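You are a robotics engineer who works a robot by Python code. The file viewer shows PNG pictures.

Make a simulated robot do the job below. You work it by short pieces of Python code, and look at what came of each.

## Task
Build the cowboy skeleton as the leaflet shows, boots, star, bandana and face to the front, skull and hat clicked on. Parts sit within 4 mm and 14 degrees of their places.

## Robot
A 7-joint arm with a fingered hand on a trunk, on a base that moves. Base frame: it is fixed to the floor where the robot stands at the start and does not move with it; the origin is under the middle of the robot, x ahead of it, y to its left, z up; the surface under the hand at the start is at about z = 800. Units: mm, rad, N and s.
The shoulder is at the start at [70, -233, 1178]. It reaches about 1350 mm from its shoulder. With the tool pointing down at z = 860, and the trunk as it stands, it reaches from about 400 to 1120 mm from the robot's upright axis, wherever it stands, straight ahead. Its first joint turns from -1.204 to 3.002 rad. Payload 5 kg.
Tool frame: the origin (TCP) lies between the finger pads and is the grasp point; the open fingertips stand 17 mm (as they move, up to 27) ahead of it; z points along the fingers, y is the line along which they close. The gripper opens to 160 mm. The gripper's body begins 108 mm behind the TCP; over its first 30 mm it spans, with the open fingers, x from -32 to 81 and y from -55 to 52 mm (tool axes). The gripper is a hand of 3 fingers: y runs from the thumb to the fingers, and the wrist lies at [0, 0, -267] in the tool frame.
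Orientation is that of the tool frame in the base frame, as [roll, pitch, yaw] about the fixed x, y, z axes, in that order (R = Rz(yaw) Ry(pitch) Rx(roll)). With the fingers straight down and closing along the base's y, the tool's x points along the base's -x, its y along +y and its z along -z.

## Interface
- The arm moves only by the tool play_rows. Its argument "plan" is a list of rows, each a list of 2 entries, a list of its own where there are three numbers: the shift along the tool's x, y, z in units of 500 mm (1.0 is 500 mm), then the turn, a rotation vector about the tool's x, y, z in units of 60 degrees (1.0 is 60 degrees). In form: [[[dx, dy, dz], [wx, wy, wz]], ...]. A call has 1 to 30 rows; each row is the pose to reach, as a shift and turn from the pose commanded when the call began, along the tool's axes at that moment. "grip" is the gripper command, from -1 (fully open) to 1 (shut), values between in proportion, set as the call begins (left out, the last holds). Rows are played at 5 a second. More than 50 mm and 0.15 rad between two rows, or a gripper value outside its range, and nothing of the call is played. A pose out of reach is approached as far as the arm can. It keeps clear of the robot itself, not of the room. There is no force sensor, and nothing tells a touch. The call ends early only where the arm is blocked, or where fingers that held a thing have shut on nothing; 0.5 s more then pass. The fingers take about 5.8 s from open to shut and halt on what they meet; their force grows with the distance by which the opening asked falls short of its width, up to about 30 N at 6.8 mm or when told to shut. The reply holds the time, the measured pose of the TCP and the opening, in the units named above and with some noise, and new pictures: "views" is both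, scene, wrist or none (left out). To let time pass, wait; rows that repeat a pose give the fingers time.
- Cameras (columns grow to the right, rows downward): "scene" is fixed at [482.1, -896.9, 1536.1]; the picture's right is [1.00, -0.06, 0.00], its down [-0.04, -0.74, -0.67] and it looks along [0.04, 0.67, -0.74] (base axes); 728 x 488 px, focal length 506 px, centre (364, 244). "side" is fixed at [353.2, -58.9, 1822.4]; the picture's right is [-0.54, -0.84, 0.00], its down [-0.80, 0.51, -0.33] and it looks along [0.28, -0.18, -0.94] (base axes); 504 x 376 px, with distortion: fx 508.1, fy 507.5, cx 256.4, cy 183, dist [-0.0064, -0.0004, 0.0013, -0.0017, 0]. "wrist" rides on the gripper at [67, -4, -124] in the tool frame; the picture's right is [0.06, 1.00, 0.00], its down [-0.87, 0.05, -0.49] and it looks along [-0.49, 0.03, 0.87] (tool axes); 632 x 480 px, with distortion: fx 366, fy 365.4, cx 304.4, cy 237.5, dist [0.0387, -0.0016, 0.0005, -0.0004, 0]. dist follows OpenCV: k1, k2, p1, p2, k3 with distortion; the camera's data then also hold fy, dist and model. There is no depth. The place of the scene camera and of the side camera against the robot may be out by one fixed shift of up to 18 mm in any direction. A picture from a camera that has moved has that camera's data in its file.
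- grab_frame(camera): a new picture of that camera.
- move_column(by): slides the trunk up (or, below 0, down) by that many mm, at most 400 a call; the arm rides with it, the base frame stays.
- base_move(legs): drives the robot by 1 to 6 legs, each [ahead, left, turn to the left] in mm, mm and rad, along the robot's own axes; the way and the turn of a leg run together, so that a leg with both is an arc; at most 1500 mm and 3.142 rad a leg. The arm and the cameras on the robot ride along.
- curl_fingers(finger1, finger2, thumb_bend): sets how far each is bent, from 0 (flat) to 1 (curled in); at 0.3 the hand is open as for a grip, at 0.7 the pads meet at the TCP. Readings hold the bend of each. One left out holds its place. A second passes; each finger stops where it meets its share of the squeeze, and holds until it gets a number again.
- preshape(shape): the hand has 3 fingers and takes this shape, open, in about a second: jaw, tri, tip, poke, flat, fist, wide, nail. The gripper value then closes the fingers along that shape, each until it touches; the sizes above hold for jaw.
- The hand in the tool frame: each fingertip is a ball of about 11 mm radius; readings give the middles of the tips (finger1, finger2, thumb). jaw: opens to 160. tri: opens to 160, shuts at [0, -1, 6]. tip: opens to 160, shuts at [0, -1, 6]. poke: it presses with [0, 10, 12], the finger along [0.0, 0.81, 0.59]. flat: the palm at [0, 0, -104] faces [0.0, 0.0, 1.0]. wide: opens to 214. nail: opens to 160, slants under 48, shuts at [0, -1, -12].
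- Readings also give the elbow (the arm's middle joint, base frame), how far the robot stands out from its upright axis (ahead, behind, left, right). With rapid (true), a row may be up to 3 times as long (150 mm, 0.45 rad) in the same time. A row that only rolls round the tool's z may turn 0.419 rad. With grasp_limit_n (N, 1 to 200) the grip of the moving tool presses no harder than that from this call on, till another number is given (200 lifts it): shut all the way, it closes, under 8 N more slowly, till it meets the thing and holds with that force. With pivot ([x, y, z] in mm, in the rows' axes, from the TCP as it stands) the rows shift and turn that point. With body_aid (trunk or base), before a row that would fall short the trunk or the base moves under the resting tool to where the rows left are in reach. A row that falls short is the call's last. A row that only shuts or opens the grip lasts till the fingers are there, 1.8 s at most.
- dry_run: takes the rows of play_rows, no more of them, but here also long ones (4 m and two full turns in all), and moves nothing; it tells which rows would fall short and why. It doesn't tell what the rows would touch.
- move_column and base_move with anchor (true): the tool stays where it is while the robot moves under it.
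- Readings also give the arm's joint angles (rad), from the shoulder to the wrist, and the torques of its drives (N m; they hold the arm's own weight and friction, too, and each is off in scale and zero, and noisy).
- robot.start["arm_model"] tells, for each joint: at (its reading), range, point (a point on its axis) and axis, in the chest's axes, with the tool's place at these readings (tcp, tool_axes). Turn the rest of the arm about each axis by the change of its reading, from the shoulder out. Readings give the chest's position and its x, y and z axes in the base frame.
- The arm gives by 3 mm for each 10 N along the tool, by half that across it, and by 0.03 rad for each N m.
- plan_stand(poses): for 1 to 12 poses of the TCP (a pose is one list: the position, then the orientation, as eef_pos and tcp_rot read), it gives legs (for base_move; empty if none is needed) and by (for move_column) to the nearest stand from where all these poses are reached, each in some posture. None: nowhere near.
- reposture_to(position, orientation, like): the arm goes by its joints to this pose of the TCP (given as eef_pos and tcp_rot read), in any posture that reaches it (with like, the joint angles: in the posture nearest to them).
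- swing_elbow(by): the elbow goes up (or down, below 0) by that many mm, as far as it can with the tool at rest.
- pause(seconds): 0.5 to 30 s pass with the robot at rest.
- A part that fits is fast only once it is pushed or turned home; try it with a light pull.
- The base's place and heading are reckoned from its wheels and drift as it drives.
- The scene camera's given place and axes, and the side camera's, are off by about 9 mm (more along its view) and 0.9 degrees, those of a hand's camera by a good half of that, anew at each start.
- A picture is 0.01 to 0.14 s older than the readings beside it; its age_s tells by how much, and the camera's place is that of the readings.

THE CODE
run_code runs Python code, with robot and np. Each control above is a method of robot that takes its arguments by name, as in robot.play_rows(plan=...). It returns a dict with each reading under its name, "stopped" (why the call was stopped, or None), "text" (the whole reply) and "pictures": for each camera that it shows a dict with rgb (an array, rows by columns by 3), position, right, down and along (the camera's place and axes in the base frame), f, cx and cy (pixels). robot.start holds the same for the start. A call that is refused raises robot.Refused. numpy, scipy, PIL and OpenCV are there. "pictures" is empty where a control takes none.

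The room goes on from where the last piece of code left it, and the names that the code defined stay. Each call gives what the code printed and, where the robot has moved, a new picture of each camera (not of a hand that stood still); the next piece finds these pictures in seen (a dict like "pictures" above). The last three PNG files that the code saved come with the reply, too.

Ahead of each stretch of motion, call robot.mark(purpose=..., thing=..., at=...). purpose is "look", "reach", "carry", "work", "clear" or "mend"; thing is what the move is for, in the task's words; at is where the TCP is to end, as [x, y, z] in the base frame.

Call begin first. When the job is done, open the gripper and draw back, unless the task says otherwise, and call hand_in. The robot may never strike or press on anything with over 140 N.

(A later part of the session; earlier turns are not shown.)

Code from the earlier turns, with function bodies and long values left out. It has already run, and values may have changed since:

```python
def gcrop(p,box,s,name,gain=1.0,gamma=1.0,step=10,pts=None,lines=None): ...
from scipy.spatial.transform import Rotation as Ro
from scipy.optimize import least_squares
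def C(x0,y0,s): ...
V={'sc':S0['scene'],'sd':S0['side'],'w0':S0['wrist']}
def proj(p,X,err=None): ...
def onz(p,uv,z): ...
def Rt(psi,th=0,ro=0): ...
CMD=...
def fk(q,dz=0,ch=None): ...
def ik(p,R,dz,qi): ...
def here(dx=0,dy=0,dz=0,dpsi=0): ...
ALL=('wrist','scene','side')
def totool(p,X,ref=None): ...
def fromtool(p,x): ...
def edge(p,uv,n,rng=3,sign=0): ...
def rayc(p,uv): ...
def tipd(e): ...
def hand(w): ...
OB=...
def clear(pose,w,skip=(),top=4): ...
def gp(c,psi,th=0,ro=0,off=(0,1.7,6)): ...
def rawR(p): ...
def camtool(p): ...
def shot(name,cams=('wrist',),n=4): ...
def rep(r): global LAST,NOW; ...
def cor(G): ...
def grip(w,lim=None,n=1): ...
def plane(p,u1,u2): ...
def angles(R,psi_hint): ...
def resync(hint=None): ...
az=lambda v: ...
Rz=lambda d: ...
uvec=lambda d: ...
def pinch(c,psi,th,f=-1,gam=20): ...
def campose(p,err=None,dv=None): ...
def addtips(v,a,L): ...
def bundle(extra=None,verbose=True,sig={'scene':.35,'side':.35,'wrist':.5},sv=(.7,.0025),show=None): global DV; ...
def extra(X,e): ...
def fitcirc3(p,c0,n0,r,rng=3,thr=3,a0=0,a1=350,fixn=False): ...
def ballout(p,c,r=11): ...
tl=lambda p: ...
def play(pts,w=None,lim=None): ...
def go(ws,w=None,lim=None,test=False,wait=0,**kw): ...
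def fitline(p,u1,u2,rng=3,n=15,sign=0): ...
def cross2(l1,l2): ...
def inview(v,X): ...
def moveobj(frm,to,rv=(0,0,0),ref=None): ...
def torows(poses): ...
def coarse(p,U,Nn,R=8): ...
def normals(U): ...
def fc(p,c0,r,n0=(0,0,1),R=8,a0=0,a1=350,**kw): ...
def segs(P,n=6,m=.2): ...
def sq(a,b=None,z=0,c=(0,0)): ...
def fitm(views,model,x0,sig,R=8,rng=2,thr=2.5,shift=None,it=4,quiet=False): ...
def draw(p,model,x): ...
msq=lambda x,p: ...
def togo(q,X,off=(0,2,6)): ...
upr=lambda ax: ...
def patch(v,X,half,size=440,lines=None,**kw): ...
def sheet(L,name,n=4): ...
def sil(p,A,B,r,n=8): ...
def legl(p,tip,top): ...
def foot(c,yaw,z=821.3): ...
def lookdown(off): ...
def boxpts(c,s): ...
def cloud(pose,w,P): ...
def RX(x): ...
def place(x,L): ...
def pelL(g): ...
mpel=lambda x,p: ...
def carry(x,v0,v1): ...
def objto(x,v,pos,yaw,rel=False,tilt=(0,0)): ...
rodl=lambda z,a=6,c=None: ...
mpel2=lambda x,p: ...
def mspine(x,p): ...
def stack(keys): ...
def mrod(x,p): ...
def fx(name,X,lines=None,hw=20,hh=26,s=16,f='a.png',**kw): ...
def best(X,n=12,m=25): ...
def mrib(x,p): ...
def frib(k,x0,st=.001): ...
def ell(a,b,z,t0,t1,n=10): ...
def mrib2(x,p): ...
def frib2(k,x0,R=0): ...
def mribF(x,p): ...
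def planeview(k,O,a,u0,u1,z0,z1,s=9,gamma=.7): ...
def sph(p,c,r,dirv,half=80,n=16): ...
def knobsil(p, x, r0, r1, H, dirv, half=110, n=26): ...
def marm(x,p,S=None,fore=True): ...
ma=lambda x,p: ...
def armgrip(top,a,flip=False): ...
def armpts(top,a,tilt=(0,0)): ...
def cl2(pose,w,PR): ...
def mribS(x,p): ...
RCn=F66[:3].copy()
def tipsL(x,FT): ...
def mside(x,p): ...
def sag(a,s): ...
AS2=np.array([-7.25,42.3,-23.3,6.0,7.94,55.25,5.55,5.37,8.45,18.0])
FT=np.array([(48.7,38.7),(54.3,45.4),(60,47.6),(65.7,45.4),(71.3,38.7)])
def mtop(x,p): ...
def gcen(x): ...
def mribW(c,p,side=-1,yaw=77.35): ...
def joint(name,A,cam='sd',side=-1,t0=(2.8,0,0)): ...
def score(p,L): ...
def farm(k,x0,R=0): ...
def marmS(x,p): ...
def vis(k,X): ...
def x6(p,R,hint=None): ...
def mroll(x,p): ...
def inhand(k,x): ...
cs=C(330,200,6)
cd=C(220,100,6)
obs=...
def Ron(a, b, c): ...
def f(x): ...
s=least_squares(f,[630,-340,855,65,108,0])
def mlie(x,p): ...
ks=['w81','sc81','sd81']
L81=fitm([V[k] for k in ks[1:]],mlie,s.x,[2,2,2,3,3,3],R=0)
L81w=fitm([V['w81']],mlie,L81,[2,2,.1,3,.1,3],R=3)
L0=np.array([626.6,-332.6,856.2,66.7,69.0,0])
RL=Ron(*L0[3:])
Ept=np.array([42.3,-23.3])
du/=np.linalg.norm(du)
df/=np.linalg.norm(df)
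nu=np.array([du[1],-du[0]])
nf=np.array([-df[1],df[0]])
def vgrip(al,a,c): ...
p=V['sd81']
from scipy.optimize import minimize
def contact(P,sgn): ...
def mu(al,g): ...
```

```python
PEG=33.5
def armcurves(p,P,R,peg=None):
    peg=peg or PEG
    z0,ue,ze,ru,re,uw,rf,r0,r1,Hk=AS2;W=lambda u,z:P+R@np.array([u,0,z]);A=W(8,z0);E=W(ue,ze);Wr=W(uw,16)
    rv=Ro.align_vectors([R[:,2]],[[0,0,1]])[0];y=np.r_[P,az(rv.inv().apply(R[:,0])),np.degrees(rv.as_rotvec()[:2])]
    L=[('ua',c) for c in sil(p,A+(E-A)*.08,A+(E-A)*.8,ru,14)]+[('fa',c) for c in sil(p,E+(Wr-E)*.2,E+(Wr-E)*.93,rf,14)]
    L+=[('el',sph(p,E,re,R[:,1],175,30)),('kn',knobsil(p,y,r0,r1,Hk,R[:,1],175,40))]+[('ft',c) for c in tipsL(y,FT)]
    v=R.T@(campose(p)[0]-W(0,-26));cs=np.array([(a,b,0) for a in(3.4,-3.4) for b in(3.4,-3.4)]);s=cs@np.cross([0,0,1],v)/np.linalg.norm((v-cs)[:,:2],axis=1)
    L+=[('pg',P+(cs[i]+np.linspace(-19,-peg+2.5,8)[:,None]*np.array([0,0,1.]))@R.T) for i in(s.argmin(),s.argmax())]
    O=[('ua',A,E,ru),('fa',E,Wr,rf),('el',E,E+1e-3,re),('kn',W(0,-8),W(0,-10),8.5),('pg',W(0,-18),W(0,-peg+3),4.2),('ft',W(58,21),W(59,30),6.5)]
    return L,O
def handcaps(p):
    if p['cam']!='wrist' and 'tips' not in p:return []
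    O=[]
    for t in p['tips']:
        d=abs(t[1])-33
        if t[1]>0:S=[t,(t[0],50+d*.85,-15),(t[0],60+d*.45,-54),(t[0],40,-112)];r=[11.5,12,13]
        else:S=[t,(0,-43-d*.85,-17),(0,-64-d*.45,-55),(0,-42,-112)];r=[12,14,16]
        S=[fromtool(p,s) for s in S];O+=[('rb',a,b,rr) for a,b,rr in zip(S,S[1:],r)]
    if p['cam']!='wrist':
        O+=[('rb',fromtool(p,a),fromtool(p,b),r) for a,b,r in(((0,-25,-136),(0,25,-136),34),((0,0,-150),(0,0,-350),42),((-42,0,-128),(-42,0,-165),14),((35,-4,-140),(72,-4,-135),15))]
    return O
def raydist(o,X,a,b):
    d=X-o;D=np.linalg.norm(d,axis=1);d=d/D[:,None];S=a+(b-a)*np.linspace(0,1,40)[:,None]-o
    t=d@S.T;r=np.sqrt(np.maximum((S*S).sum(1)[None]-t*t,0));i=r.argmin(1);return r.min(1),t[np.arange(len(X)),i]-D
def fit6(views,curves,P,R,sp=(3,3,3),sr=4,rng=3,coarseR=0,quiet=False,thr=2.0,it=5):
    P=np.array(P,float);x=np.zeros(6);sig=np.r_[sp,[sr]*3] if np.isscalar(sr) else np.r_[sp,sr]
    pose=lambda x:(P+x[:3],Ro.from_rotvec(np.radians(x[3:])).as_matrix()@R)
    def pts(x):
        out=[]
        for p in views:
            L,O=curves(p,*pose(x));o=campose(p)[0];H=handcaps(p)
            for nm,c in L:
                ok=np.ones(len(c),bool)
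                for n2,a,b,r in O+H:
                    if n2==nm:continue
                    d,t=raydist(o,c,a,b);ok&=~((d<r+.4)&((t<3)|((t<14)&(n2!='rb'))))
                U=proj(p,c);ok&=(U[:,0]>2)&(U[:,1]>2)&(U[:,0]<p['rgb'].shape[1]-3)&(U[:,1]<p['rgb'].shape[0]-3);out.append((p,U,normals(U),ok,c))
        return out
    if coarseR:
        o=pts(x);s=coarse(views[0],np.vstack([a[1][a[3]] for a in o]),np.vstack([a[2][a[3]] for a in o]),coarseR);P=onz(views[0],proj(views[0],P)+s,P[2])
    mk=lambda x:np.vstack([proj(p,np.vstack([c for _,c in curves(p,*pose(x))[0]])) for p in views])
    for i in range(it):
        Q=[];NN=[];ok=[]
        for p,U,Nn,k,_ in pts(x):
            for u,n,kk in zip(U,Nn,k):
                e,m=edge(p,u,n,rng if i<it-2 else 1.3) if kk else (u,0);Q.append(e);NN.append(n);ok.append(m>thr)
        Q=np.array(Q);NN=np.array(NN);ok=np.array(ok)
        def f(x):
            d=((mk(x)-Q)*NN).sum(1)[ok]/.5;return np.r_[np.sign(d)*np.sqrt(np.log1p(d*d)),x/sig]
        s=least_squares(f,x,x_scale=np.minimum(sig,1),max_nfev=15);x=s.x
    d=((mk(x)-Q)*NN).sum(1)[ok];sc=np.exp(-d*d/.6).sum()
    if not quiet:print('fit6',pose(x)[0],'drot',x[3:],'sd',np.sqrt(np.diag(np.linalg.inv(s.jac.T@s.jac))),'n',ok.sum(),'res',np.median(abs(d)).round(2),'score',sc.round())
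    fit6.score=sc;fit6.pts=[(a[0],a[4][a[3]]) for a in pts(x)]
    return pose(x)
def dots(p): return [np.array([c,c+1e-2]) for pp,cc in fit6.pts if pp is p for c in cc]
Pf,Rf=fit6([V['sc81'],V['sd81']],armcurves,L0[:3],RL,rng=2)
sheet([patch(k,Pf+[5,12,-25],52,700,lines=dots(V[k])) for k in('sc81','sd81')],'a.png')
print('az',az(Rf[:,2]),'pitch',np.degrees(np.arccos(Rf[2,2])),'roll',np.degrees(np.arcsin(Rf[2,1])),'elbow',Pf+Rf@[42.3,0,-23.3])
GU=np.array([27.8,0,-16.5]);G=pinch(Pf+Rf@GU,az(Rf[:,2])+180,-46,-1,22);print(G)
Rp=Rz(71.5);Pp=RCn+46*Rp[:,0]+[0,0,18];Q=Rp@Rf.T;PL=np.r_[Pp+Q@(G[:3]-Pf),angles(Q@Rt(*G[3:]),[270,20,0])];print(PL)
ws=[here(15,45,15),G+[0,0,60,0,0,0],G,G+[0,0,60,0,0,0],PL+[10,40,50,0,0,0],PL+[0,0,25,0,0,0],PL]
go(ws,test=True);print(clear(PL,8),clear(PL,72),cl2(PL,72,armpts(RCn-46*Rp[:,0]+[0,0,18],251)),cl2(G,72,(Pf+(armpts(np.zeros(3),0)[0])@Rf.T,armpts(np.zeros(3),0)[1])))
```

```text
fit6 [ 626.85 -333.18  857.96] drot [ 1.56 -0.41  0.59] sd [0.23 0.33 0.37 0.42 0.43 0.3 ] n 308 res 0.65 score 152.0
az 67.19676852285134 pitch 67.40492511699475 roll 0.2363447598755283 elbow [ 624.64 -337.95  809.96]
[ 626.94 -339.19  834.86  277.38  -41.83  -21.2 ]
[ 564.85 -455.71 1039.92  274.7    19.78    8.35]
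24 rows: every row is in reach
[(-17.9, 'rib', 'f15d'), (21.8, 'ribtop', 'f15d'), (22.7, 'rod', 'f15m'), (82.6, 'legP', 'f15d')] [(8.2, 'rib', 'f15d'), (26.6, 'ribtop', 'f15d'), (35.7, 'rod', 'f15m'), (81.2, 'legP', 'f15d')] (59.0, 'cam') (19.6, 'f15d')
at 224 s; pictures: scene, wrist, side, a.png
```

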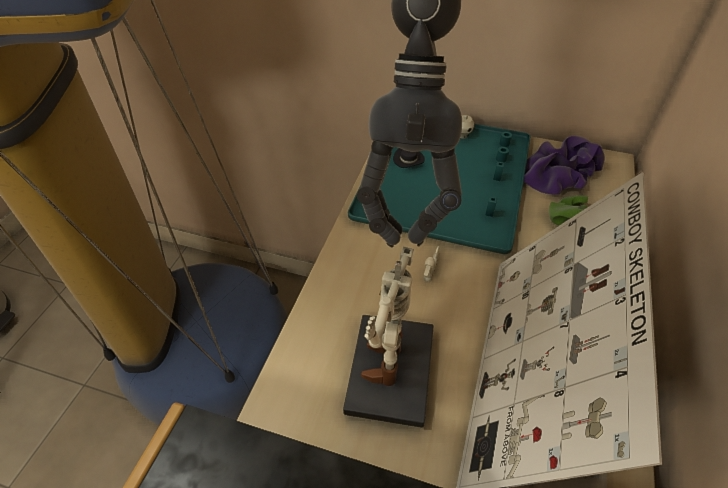

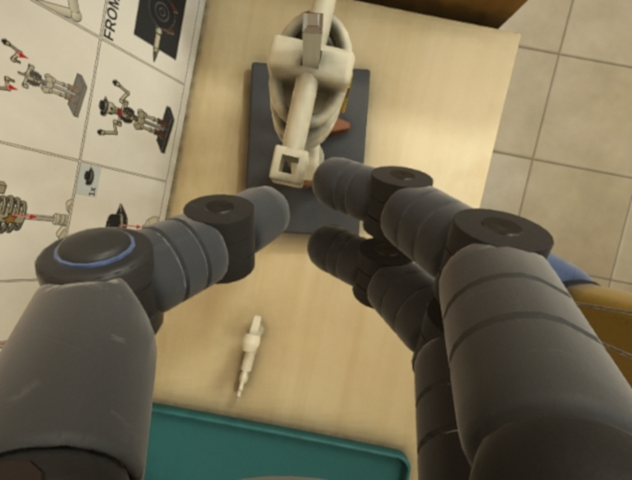

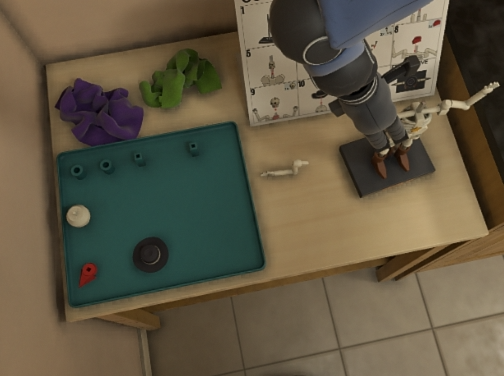

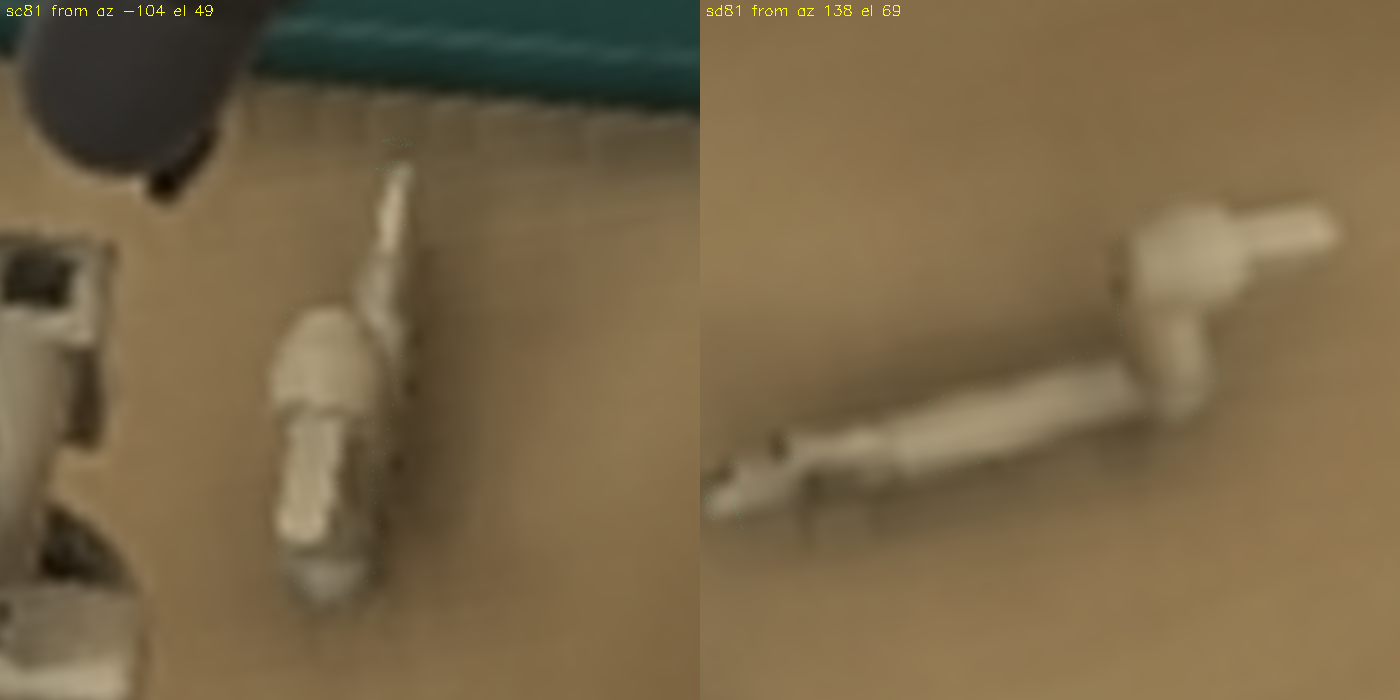

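```python
def dots(p,s=.25): return [np.array([c-[s,s,s],c+[s,s,s],c+[s,-s,0],c+[-s,s,0]]) for pp,cc in fit6.pts if pp is p for c in cc]
G=pinch(L0[:3]+RL@GU,246.8,-46,-1,22)
robot.mark(purpose='mend',thing='second arm',at=[float(a) for a in G[:3]])
go([here(10,40,8),G+[0,0,50,0,0,0]],w=72,v=[16,24])
shot('82',ALL);q=V['w82']
P82,R82=fit6([q],armcurves,L0[:3],RL,coarseR=8)
def lie(P,R): print('az %.1f pitch %.1f roll %.1f'%(az(R[:,2]),np.degrees(np.arccos(R[2,2])),np.degrees(np.arcsin(R[2,1]))),'elbow',P+R@[42.3,0,-23.3])
lie(P82,R82)
sheet([patch('w82',P82+[5,12,-25],56,900,lines=dots(q))],'a.png')
```

```text
t 227.3 stop None tcp [ 627.18 -338.52  882.17] d [ 0.78  0.95 -1.07] drot [ 0.02 -0.32 -0.28] w 70.7 meas-cam [-1.78 -0.18 -0.07]
  tips [[14.6, 46.3, 6.3], [-14.9, 46.3, 5.5], [0.7, -47.9, 4.5]] q [1.564, 0.197, -2.538, 1.562, -1.395, 0.143, -0.236] tq [57.23, 0.76, 8.41, 0.95, -2.62, 0.01, 0.01] chest [8.9, -4.3, 1523.4]
fit6 [ 627.95 -334.35  851.23] drot [ 2.65 -0.47 -2.08] sd [0.16 0.15 0.47 0.24 0.2  0.12] n 157 res 0.54 score 91.0
az 64.3 pitch 66.4 roll 0.7 elbow [ 625.55 -338.09  803.14]
at 227 s; pictures: scene, wrist, side, a.png
```

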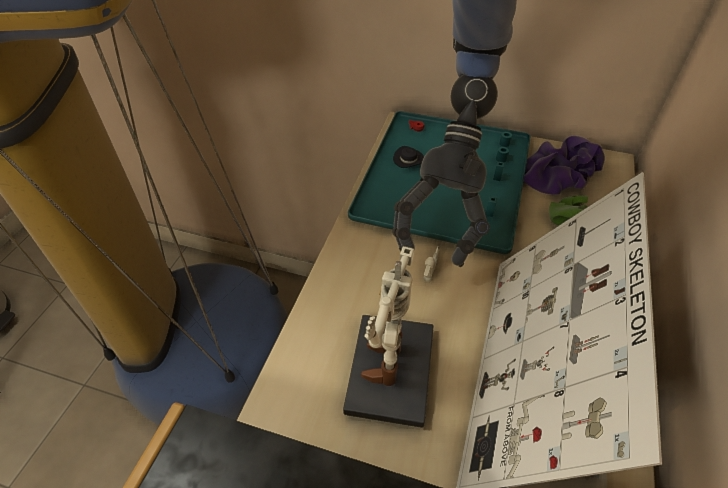

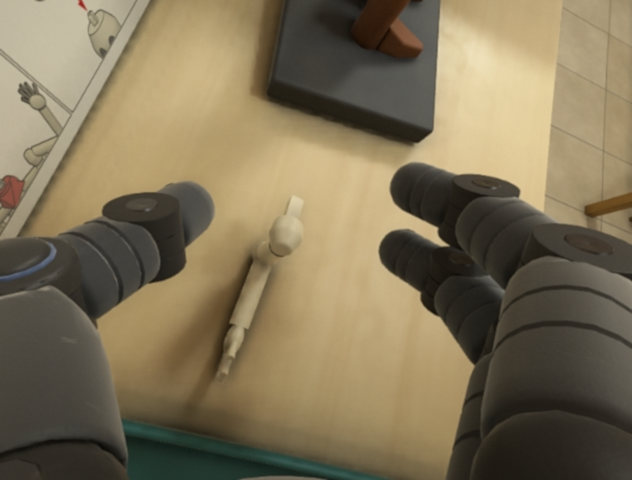

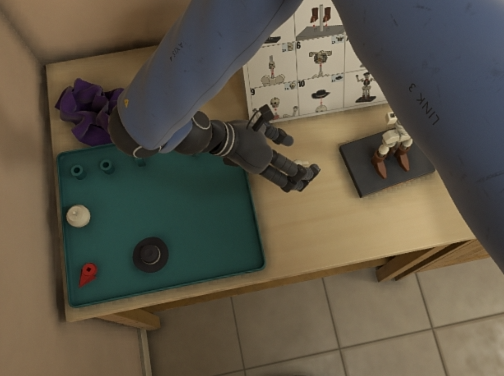

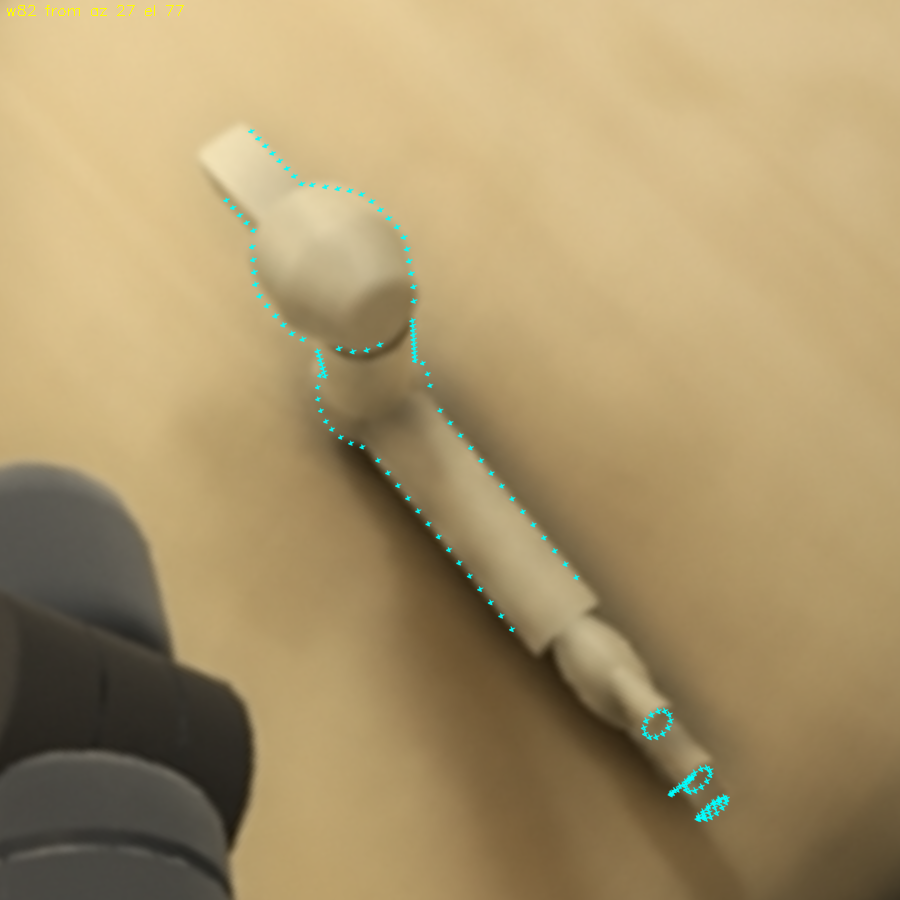

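```python
sheet([gcrop(q,(245,185,315,275),10,None,step=10),gcrop(q,(205,300,275,390),10,None,step=10)],'a.png')
```

```text
at 227 s; pictures: a.png
```

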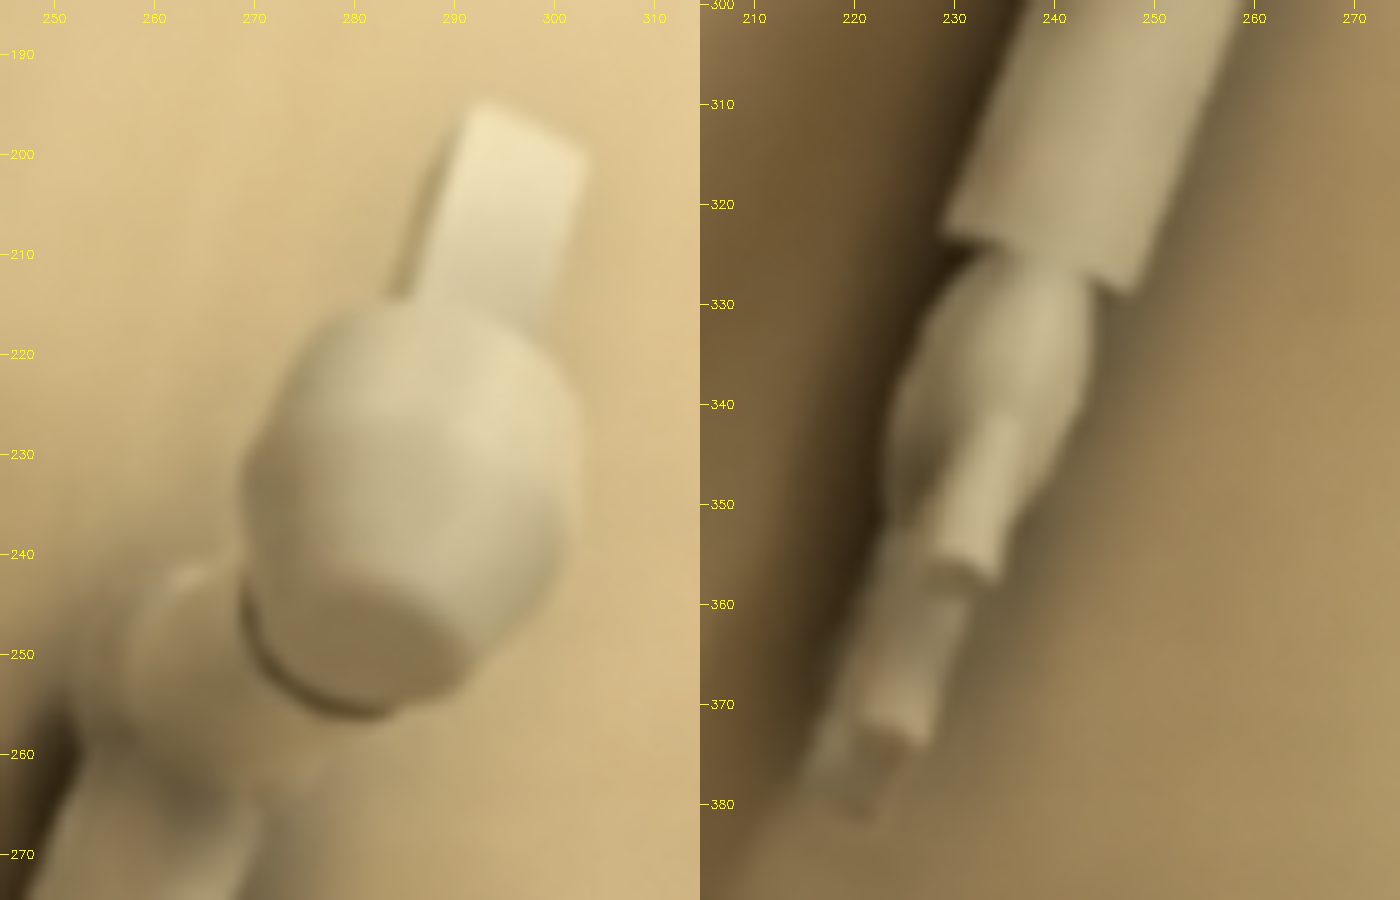

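```python
ob={'w81':[((0,-9),(251.2,341.5)),((-3.4,'c'),(257.3,316.3)),((60,47.6),(238,397))],'sc81':[((0,-9),cs(598,370)),((42.3,-23.3),cs(586,466))],'sd81':[((0,-9),cd(468,380)),((42.3,-23.3),cd(447,428)),((60,47.6),cd(245,453))],
'w82':[((0,0),(280.8,249.3)),((0,-9),(285.7,234.6)),((-3.4,'c'),(297.8,197)),((48.7,38.7),(230,357.5)),((54.3,45.4),(223.3,374)),((60,47.6),(218.3,380.3))]}
def f(x):
    R=Ron(*x[3:6]);sh={'w81':x[7:10],'w82':x[10:13]}
    r=[(proj(V[k],x[:3]+sh.get(k,0)+R@[u,0,x[6] if z=='c' else z])-np.array(uv))/.5 for k in ob for (u,z),uv in ob[k]]
    a,b=proj(q,x[:3]+sh['w82']+np.array([[42.3,0,-23.3],[55.25,0,16]])@R.T);n=np.array([a[1]-b[1],b[0]-a[0]]);n/=np.linalg.norm(n)
    return np.r_[np.concatenate(r),[(np.array(u)-a)@n/.5 for u in((238.4,325.8),(257.5,275))],x[7:]/1.3]
s=least_squares(f,np.r_[L0,-32,np.zeros(6)]);print(s.x,s.fun.round(1),np.sqrt(np.diag(np.linalg.inv(s.jac.T@s.jac))))
P82=s.x[:3]+s.x[10:13];R82=Ron(*s.x[3:6]);lie(P82,R82)
L,O=armcurves(q,P82,R82)
sheet([patch('w82',P82+[5,12,-25],56,900,lines=[c for _,c in L])],'a.png')
```

```text
[ 626.95 -332.22  854.12   65.87   69.23   -0.02  -32.75   -0.14    0.07    0.4     1.51   -0.85   -1.08] [-0.7 -0.   0.6  0.6  0.  -0.6 -0.1  1.1  0.  -0.4 -1.5  0.7  0.6  0.3  0.3 -1.8  0.8 -0.2 -0.6  0.3 -0.1 -0.4 -0.1  0.1 -0.7 -0.6  1.2  1.  -0.2 -0.  -0.1
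  0.1  0.3  1.2 -0.7 -0.8] [0.45 0.46 0.8  0.2  0.37 0.38 0.38 0.53 0.65 1.19 0.46 0.46 0.84]
az 65.9 pitch 69.2 roll -0.0 elbow [ 625.71 -339.27  805.22]
at 227 s; pictures: a.png
```

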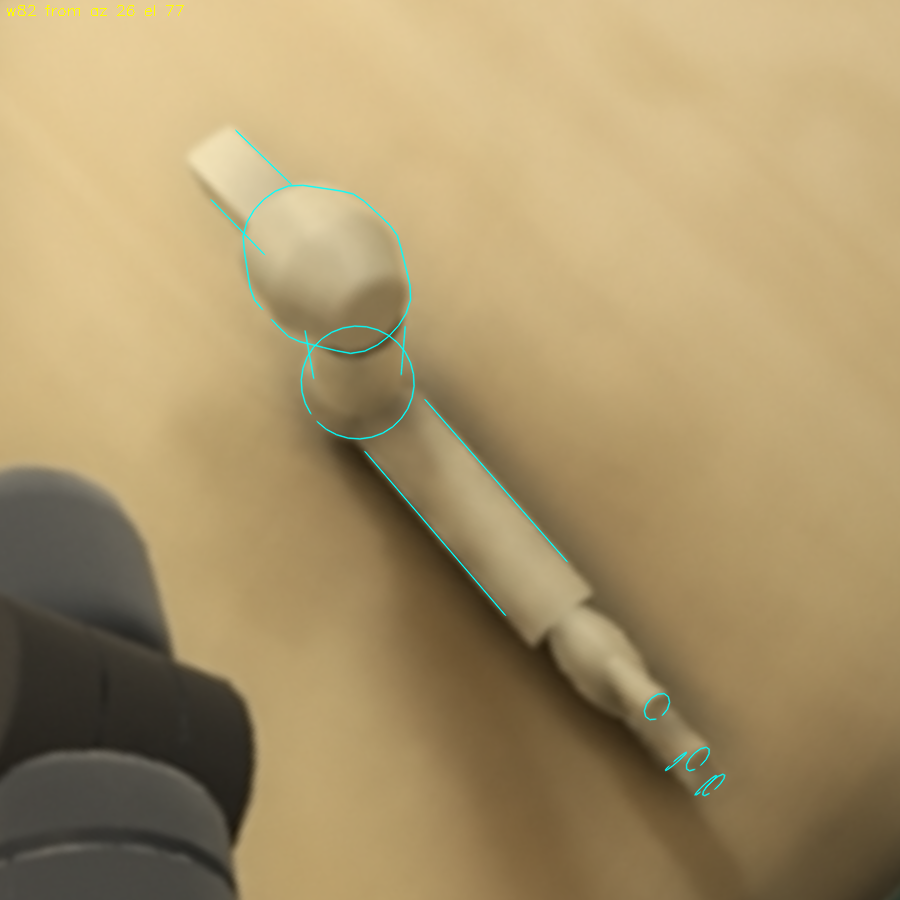

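```python
PEG=34
def curl(**k):
    r=robot.curl_fingers(**k);rep(r);print('  bend',r['bend'],r['stopped']);return r
print(LAST['bend'])
curl(finger1=0.5,finger2=0.62,thumb_bend=0.62)
PC=np.array([-7.3,-0.5,4.9])
d=togo(q,P82+R82@GU,PC);print(d)
frm=fromtool(q,PC)
go([moveobj(frm,frm+d,(0,0,-1),ref=q['tcp'])],v=14)
shot('83',ALL);q=V['w83']
P83,R83=fit6([q],armcurves,P82,R82,sp=(3,3,.7),sr=.4,coarseR=8);lie(P83,R83);print(totool(q,P83+R83@GU))
gcrop(q,(180,150,400,420),4,'a.png',step=20,lines=[proj(q,c) for c in dots(q)])
```

```text
[0.52, 0.52, 0.52]
t 228.5 stop None tcp [ 627.55 -338.57  882.2 ] d [ 1.16  0.9  -1.04] drot [ 0.05 -0.39 -0.26] w 71.3 meas-cam [-1.85 -0.13 -0.1 ]
  tips [[15.4, 50.4, 6.4], [-14.7, 38.2, 6.9], [0.2, -35.4, 5.4]] q [1.564, 0.197, -2.538, 1.562, -1.395, 0.141, -0.234] tq [57.26, 0.71, 8.7, 0.74, -2.7, 0.1, -0.07] chest [9.0, -4.3, 1523.4]
  bend [0.5, 0.56, 0.59] None
[  0.54  -1.74 -52.57]
t 230.2 stop None tcp [ 628.56 -339.78  830.26] d [ 1.66  1.45 -0.41] drot [-0.   -0.09 -0.03] w 64.6 meas-cam [-0.96 -1.72  0.94]
  tips [[15.4, 50.4, 6.4], [-14.6, 27.2, 6.2], [0.6, -28.2, 3.8]] q [1.48, 0.176, -2.55, 1.452, -1.37, 0.134, -0.265] tq [56.37, -0.08, 8.0, 0.4, -2.59, 0.05, -0.07] chest [9.0, -4.3, 1523.4]
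fit6 [ 627.88 -333.63  852.78] drot [ 0.64 -0.01 -0.19] sd [0.14 0.11 0.24 0.16 0.16 0.09] n 148 res 0.42 score 89.0
az 65.6 pitch 68.6 roll 0.2 elbow [ 625.11 -339.29  804.9 ]
[-7.54  0.5   6.45]
at 230 s; pictures: scene, wrist, side, a.png
```

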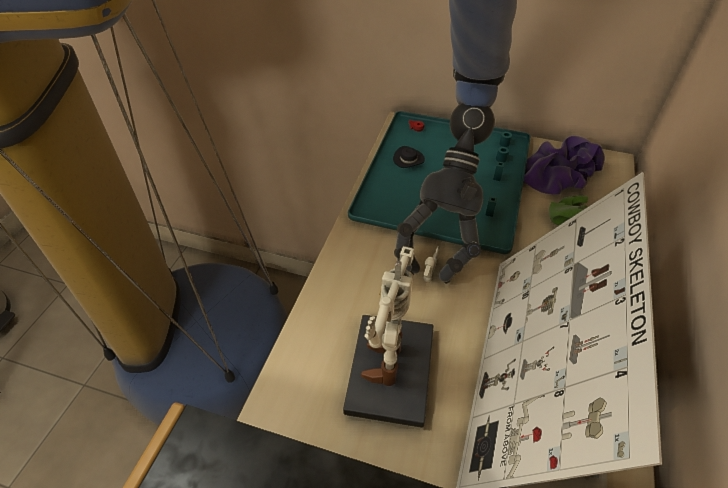

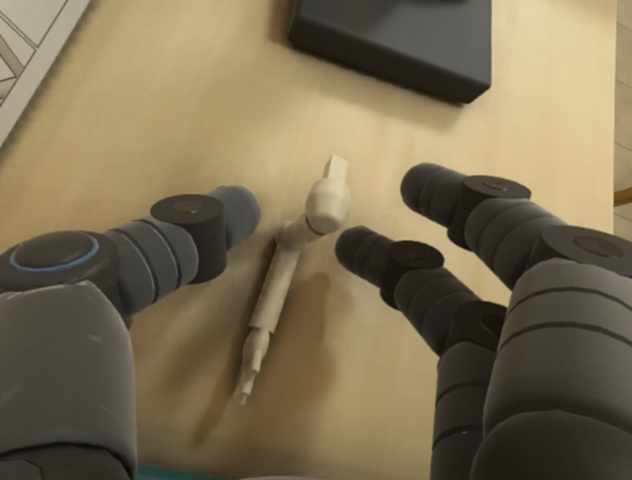

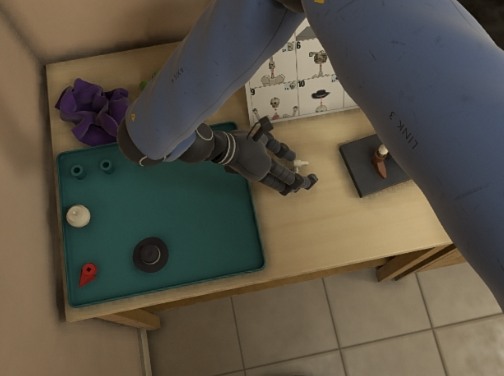

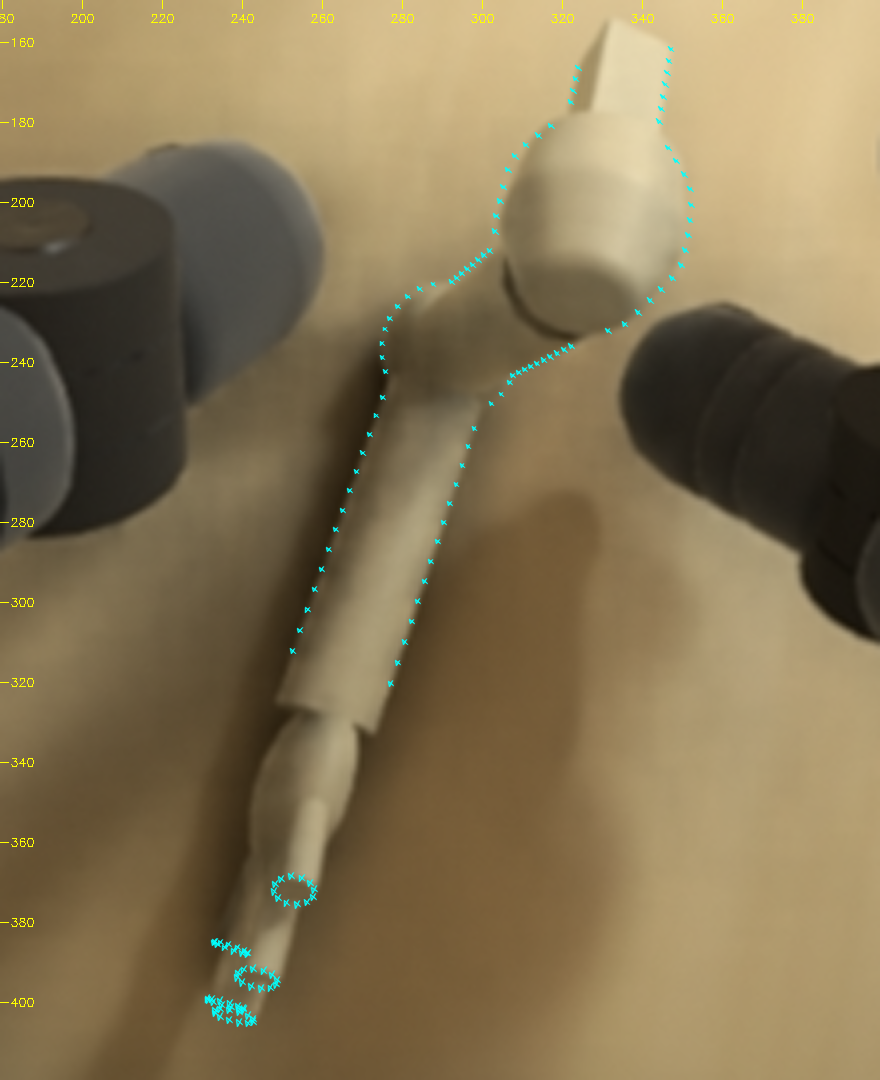

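```python
def offs(k,P,R):
    p=V[k];o=[]
    for nm,t in(('mid',PC),('f2',p['tips'][1]),('th',p['tips'][2])):
        v=R.T@(fromtool(p,t)-P);w=v[[0,2]]-Ept;o.append('%s s %.1f n %.1f y %.1f'%(nm,w@du,w@nu,v[1]))
    print(k,' | '.join(o));v=R.T@(fromtool(p,PC)-P);w=v[[0,2]]-Ept;return R@np.array([nu[0]*(w@nu),v[1],nu[1]*(w@nu)])
e=offs('w83',P83,R83);print(e)
go([here(*(-e*.8))],v=3,ramp=1)
shot('84');q=V['w84']
P84,R84=fit6([q],armcurves,P83,R83,sp=(3,3,.7),sr=.3,coarseR=6);lie(P84,R84);e=offs('w84',P84,R84)
```

```text
w83 mid s 17.1 n 1.2 y -1.0 | f2 s 18.4 n -2.4 y 27.4 | th s 16.0 n 4.2 y -29.7
[ 1.4   0.64 -0.08]
t 230.7 stop None tcp [ 627.63 -340.3   829.92] d [ 1.86  1.46 -0.82] drot [0.12 0.06 0.2 ] w 64.6 meas-cam [-0.23 -0.1   0.38]
  tips [[15.4, 50.4, 6.4], [-14.6, 27.2, 6.2], [0.6, -28.2, 3.8]] q [1.48, 0.176, -2.55, 1.454, -1.37, 0.133, -0.264] tq [57.44, 0.88, 8.14, 0.86, -2.65, 0.09, -0.01] chest [9.0, -4.2, 1523.4]
fit6 [ 627.46 -334.06  852.18] drot [0.13 0.2  0.1 ] sd [0.13 0.1  0.23 0.15 0.15 0.08] n 147 res 0.37 score 89.0
az 65.6 pitch 68.6 roll 0.5 elbow [ 624.54 -339.62  804.3 ]
w84 mid s 17.3 n 0.9 y -0.7 | f2 s 18.6 n -2.8 y 27.7 | th s 16.3 n 3.9 y -29.3
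at 231 s; pictures: scene, wrist, side
```

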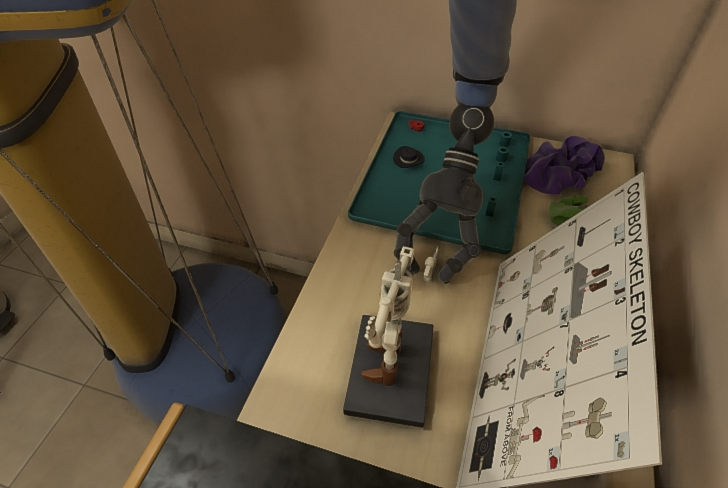

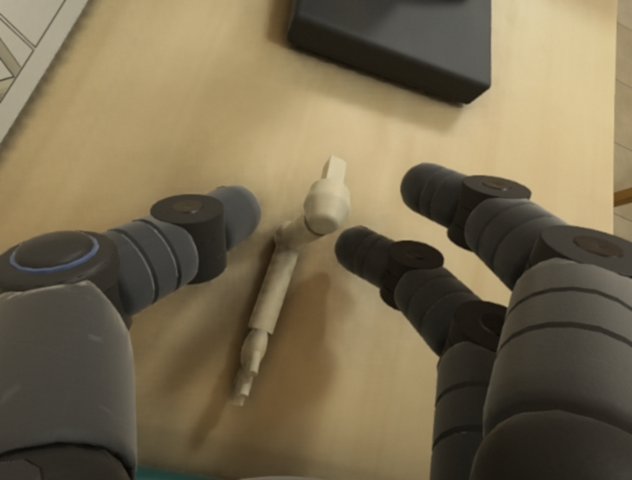

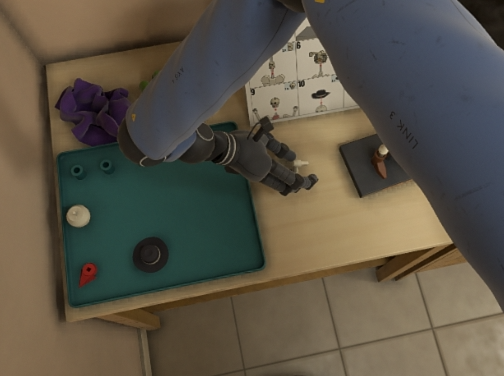

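```python
curl(finger2=0.697,thumb_bend=0.697)
r=robot.pause(seconds=1.2);rep(r);print(r['bend'])
shot('85',ALL);q=V['w85']
P85,R85=fit6([q],armcurves,P84,R84,sp=(3,3,.7),sr=4,rng=4);lie(P85,R85);e=offs('w85',P85,R85)
gcrop(q,(180,140,400,420),4,'a.png',step=20,lines=[proj(q,c) for c in dots(q)])
```

```text
t 232.0 stop None tcp [ 627.59 -340.31  829.94] d [ 1.82  1.44 -0.8 ] drot [0.1  0.08 0.19] w 59.3 meas-cam [-0.09  0.01  0.36]
  tips [[15.4, 50.4, 6.4], [-15.0, 21.0, 7.2], [0.0, -22.2, 5.5]] q [1.48, 0.176, -2.55, 1.454, -1.37, 0.133, -0.264] tq [57.13, 1.13, 7.51, 0.46, -2.75, 0.11, -0.1] chest [9.0, -4.2, 1523.4]
  bend [0.5, 0.64, 0.65] None
t 233.2 stop None tcp [ 627.59 -340.21  829.94] d [ 1.82  1.54 -0.8 ] drot [0.1  0.08 0.19] w 52.4 meas-cam [-0.09 -0.09  0.36]
  tips [[15.4, 50.4, 6.4], [-14.6, 13.5, 7.2], [0.0, -16.3, 5.6]] q [1.48, 0.176, -2.55, 1.454, -1.37, 0.133, -0.264] tq [57.36, 0.77, 7.36, 0.38, -2.64, 0.05, -0.03] chest [9.0, -4.2, 1523.4]
[0.5, 0.68, 0.68]
fit6 [ 626.92 -334.13  851.58] drot [-0.2  -0.98  0.3 ] sd [0.17 0.14 0.28 0.23 0.19 0.1 ] n 141 res 0.32 score 88.0
az 66.3 pitch 68.4 roll -0.5 elbow [ 624.85 -339.86  803.68]
w85 mid s 17.9 n 1.0 y -0.5 | f2 s 15.4 n 0.6 y 15.2 | th s 17.8 n -0.1 y -17.9
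at 233 s; pictures: scene, wrist, side, a.png
```

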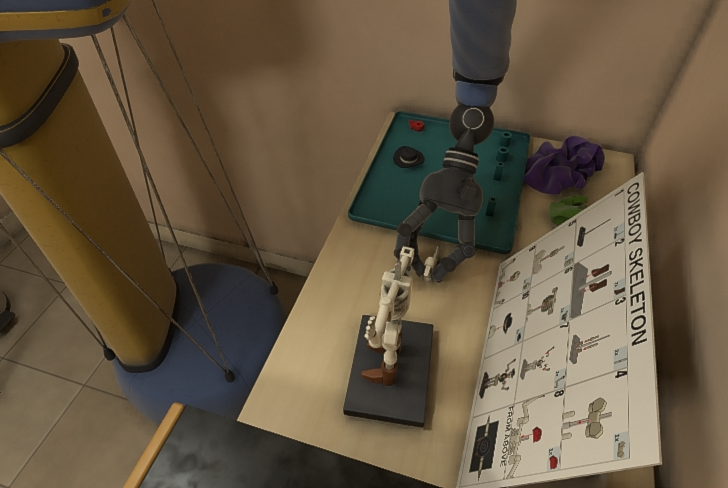

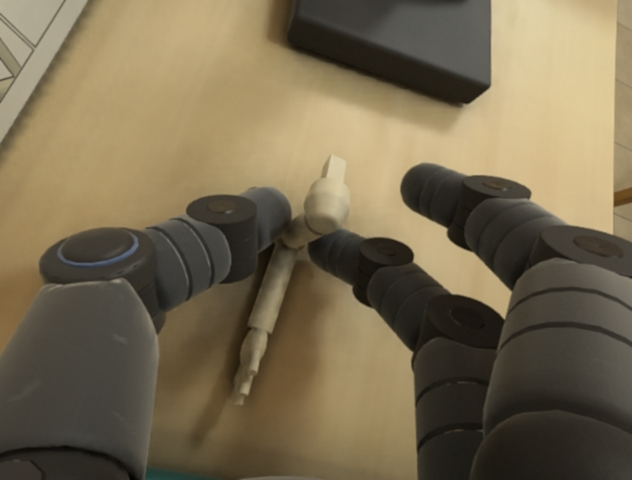

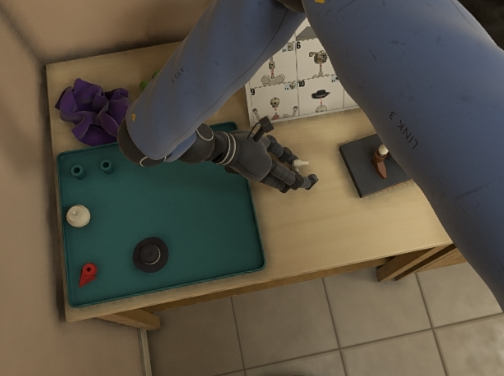

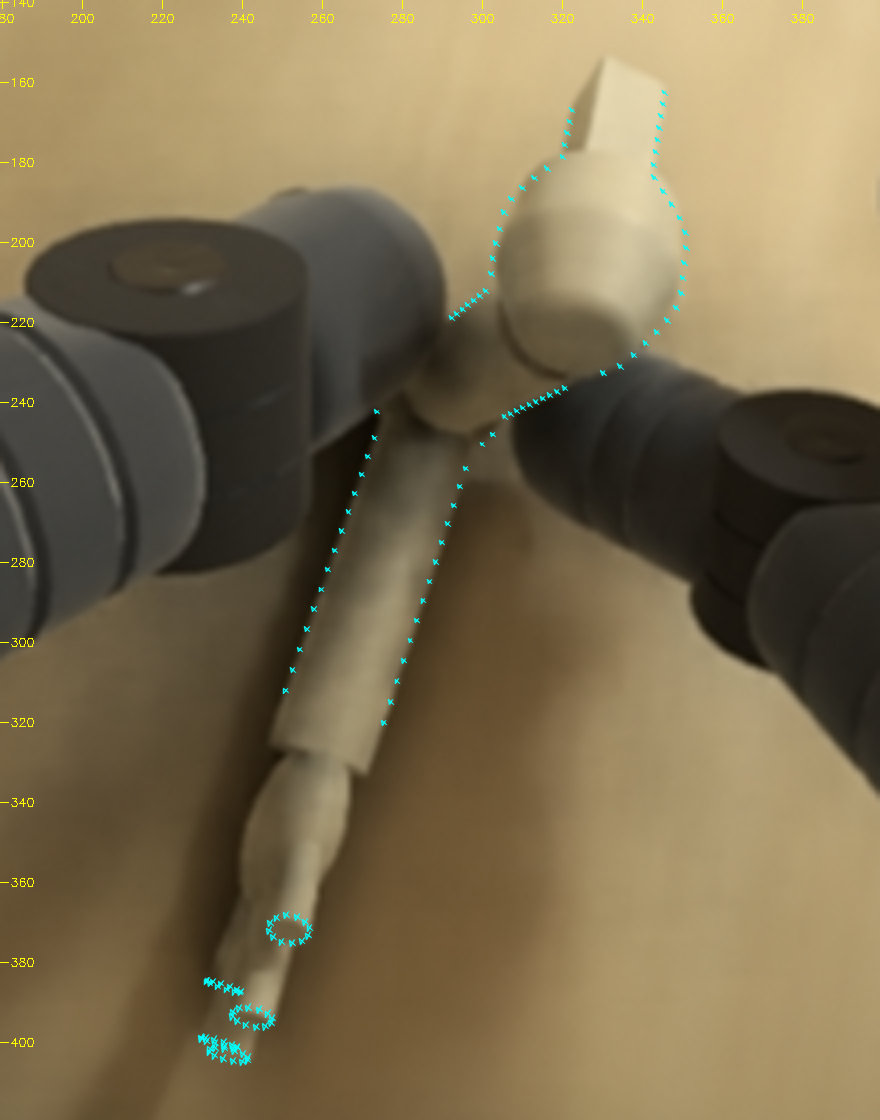

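```python
go([here(0,0,10)],v=4,wait=3)
shot('86',ALL);q=V['w86']
def car(P,R,a,b): return fromtool(V[b],totool(V[a],P)),V[b]['Rm']@V[a]['Rm'].T@R
P86,R86=fit6([q],armcurves,*car(P85+[0,0,1.2],R85,'w85','w86'),sp=(3,3,.7),sr=6,rng=5);lie(P86,R86);e=offs('w86',P86,R86)
gcrop(q,(180,140,400,420),4,'a.png',step=20,lines=[proj(q,c) for c in dots(q)]);print(LAST['bend'])
```

```text
t 235.3 stop None tcp [ 628.12 -339.6   840.2 ] d [ 2.35  2.16 -0.53] drot [ 0.03 -0.02  0.22] w 50.2 meas-cam [-2.02 -0.4  -0.  ]
  tips [[15.4, 50.4, 6.4], [-14.6, 13.5, 7.2], [-0.3, -14.0, 5.3]] q [1.496, 0.185, -2.545, 1.477, -1.377, 0.133, -0.257] tq [57.07, 1.15, 8.04, 0.49, -2.75, 0.18, -0.01] chest [9.0, -4.3, 1523.4]
fit6 [ 624.06 -331.47  861.75] drot [-2.89 -5.33 -0.39] sd [0.16 0.13 0.25 0.22 0.21 0.12] n 129 res 0.33 score 81.0
az 68.3 pitch 69.0 roll -6.7 elbow [ 626.46 -339.68  814.22]
w86 mid s 17.6 n 0.8 y -1.3 | f2 s 16.8 n 0.2 y 14.7 | th s 16.6 n -0.3 y -16.4
[0.5, 0.68, 0.69]
at 235 s; pictures: scene, wrist, side, a.png
```

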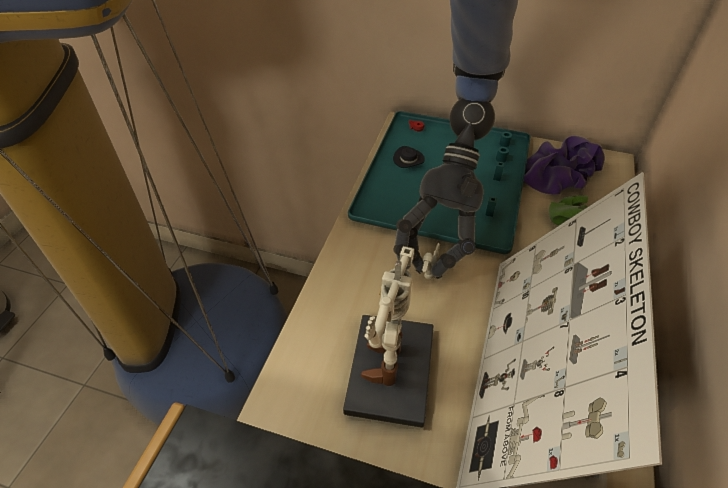

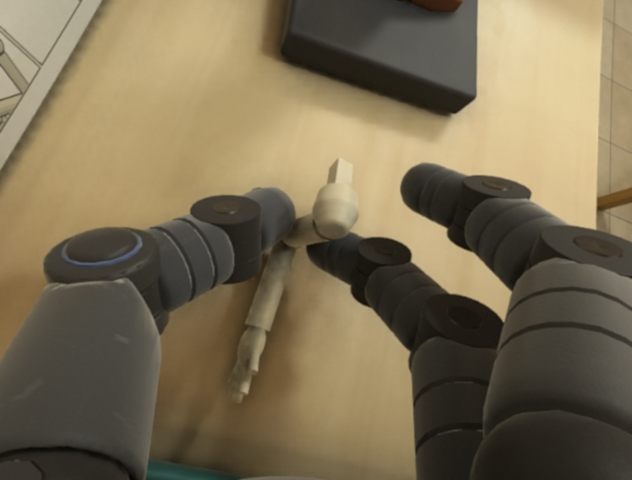

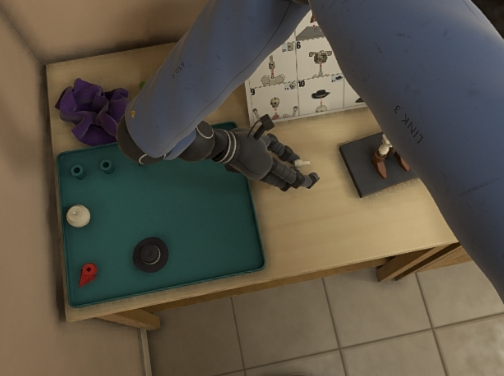

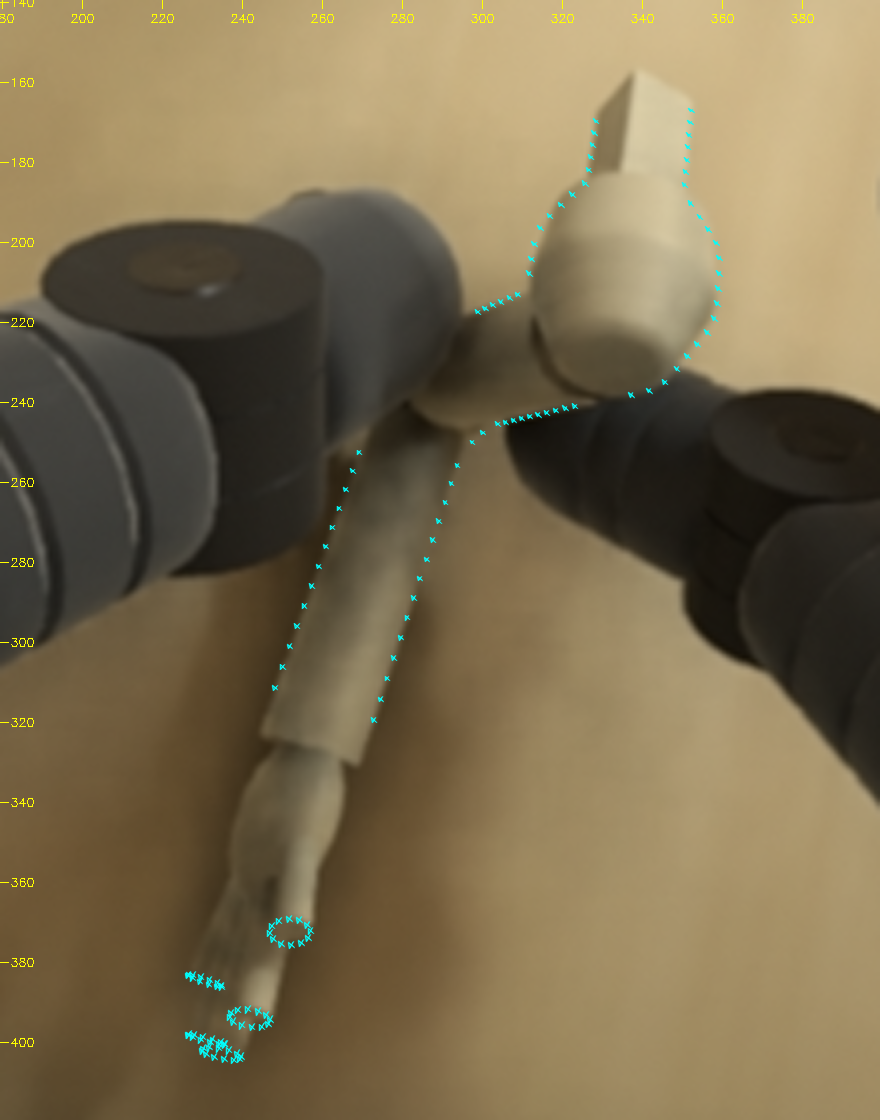

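```python
p=V['w81'];s81=fitm([p],msq,np.r_[RCn+46*np.r_[uvec(71.5)[:2],0],71.5,7.4],[3,3,.01,5,.01])
s86=fitm([V['sc81']],msq,np.r_[RCn+46*np.r_[uvec(71.5)[:2],0],71.5,7.5],[3,3,.01,1,.01],R=2)
print(s86[:3]-RCn,az(s86[:3]-RCn),np.linalg.norm(s86[:3]-RCn))
SP2=s86[:3].copy();YR=az(SP2-RCn)
OB['rib']=(2*RCn-SP2-[0,0,9],SP2-[0,0,9],11)
def objto6(k,P,R,Pn,Rn,hint=None,rel=False):
    v=V[k];Q=Rn@R.T;pn=Pn+Q@(v['tcp']-P);hint=CMD['a'] if hint is None else hint
    if rel:return np.r_[v['cp']+pn-v['tcp'],angles(Q@v['cR'],hint)]
    return np.r_[pn,angles(Q@v['Rm'],hint)]
H=objto6('w86',P86,R86,SP2+[0,-1,34+14],Rz(YR),[270,20,5]);print(H)
ws=[here(-5,-8,60),np.r_[H[:3]+[16,45,8],H[3:]+[0,-8,-3]],H]
pts=go(ws,test=True,v=[24,28,18],wv=6)
armM=armpts(2*RCn-SP2+[0,0,18],YR+180)
for p in list(pts[-7:])+[H-[0,0,30,0,0,0]]:print(p.round(),clear(p,80,top=2),cl2(p,80,armM))
```

```text
fit [ 557.89 -474.04 1035.88   67.41    7.4 ] sd [0.06 0.05 0.01 1.42 0.01] n 24 / 24 res 0.12
fit [ 558.25 -473.9  1035.88   71.42    7.5 ] sd [0.17 0.29 0.01 0.98 0.01] n 24 / 24 res 0.07
[16.46 42.85  0.  ] 68.98459969026044 45.905131447742995
[ 569.14 -459.09 1070.51  278.23   22.14    6.93]
18 rows: every row is in reach
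[ 593. -401. 1041.  278.    2.   -1.] [(32.3, 'rib', 'f15d'), (74.3, 'ribtop', 'f15d')] (113.9, 'f15d')
[ 589. -407. 1058.  278.    8.    1.] [(32.1, 'rib', 'f15d'), (69.1, 'rod', 'f15m')] (108.1, 'f15d')
[ 586. -414. 1073.  278.   13.    3.] [(34.4, 'rib', 'f15d'), (64.1, 'rod', 'f15d')] (102.9, 'f15d')
[ 581. -427. 1076.  278.   16.    5.] [(29.7, 'rib', 'f15d'), (53.3, 'rod', 'f15d')] (90.8, 'f15d')
[ 575. -443. 1073.  278.   19.    6.] [(23.6, 'rib', 'f15d'), (40.3, 'rod', 'f15d')] (74.8, 'f15m')
[ 571. -455. 1071.  278.   21.    7.] [(21.4, 'rib', 'f15d'), (32.0, 'rod', 'f15d')] (63.2, 'f15m')
[ 569. -459. 1071.  278.   22.    7.] [(20.7, 'rib', 'f15d'), (29.4, 'ribtop', 'f15d')] (59.5, 'f15m')
[ 569. -459. 1041.  278.   22.    7.] [(11.4, 'rib', 'f15d'), (19.3, 'ribtop', 'f15d')] (48.5, 'f15m')
at 235 s; pictures: scene, wrist, side
```

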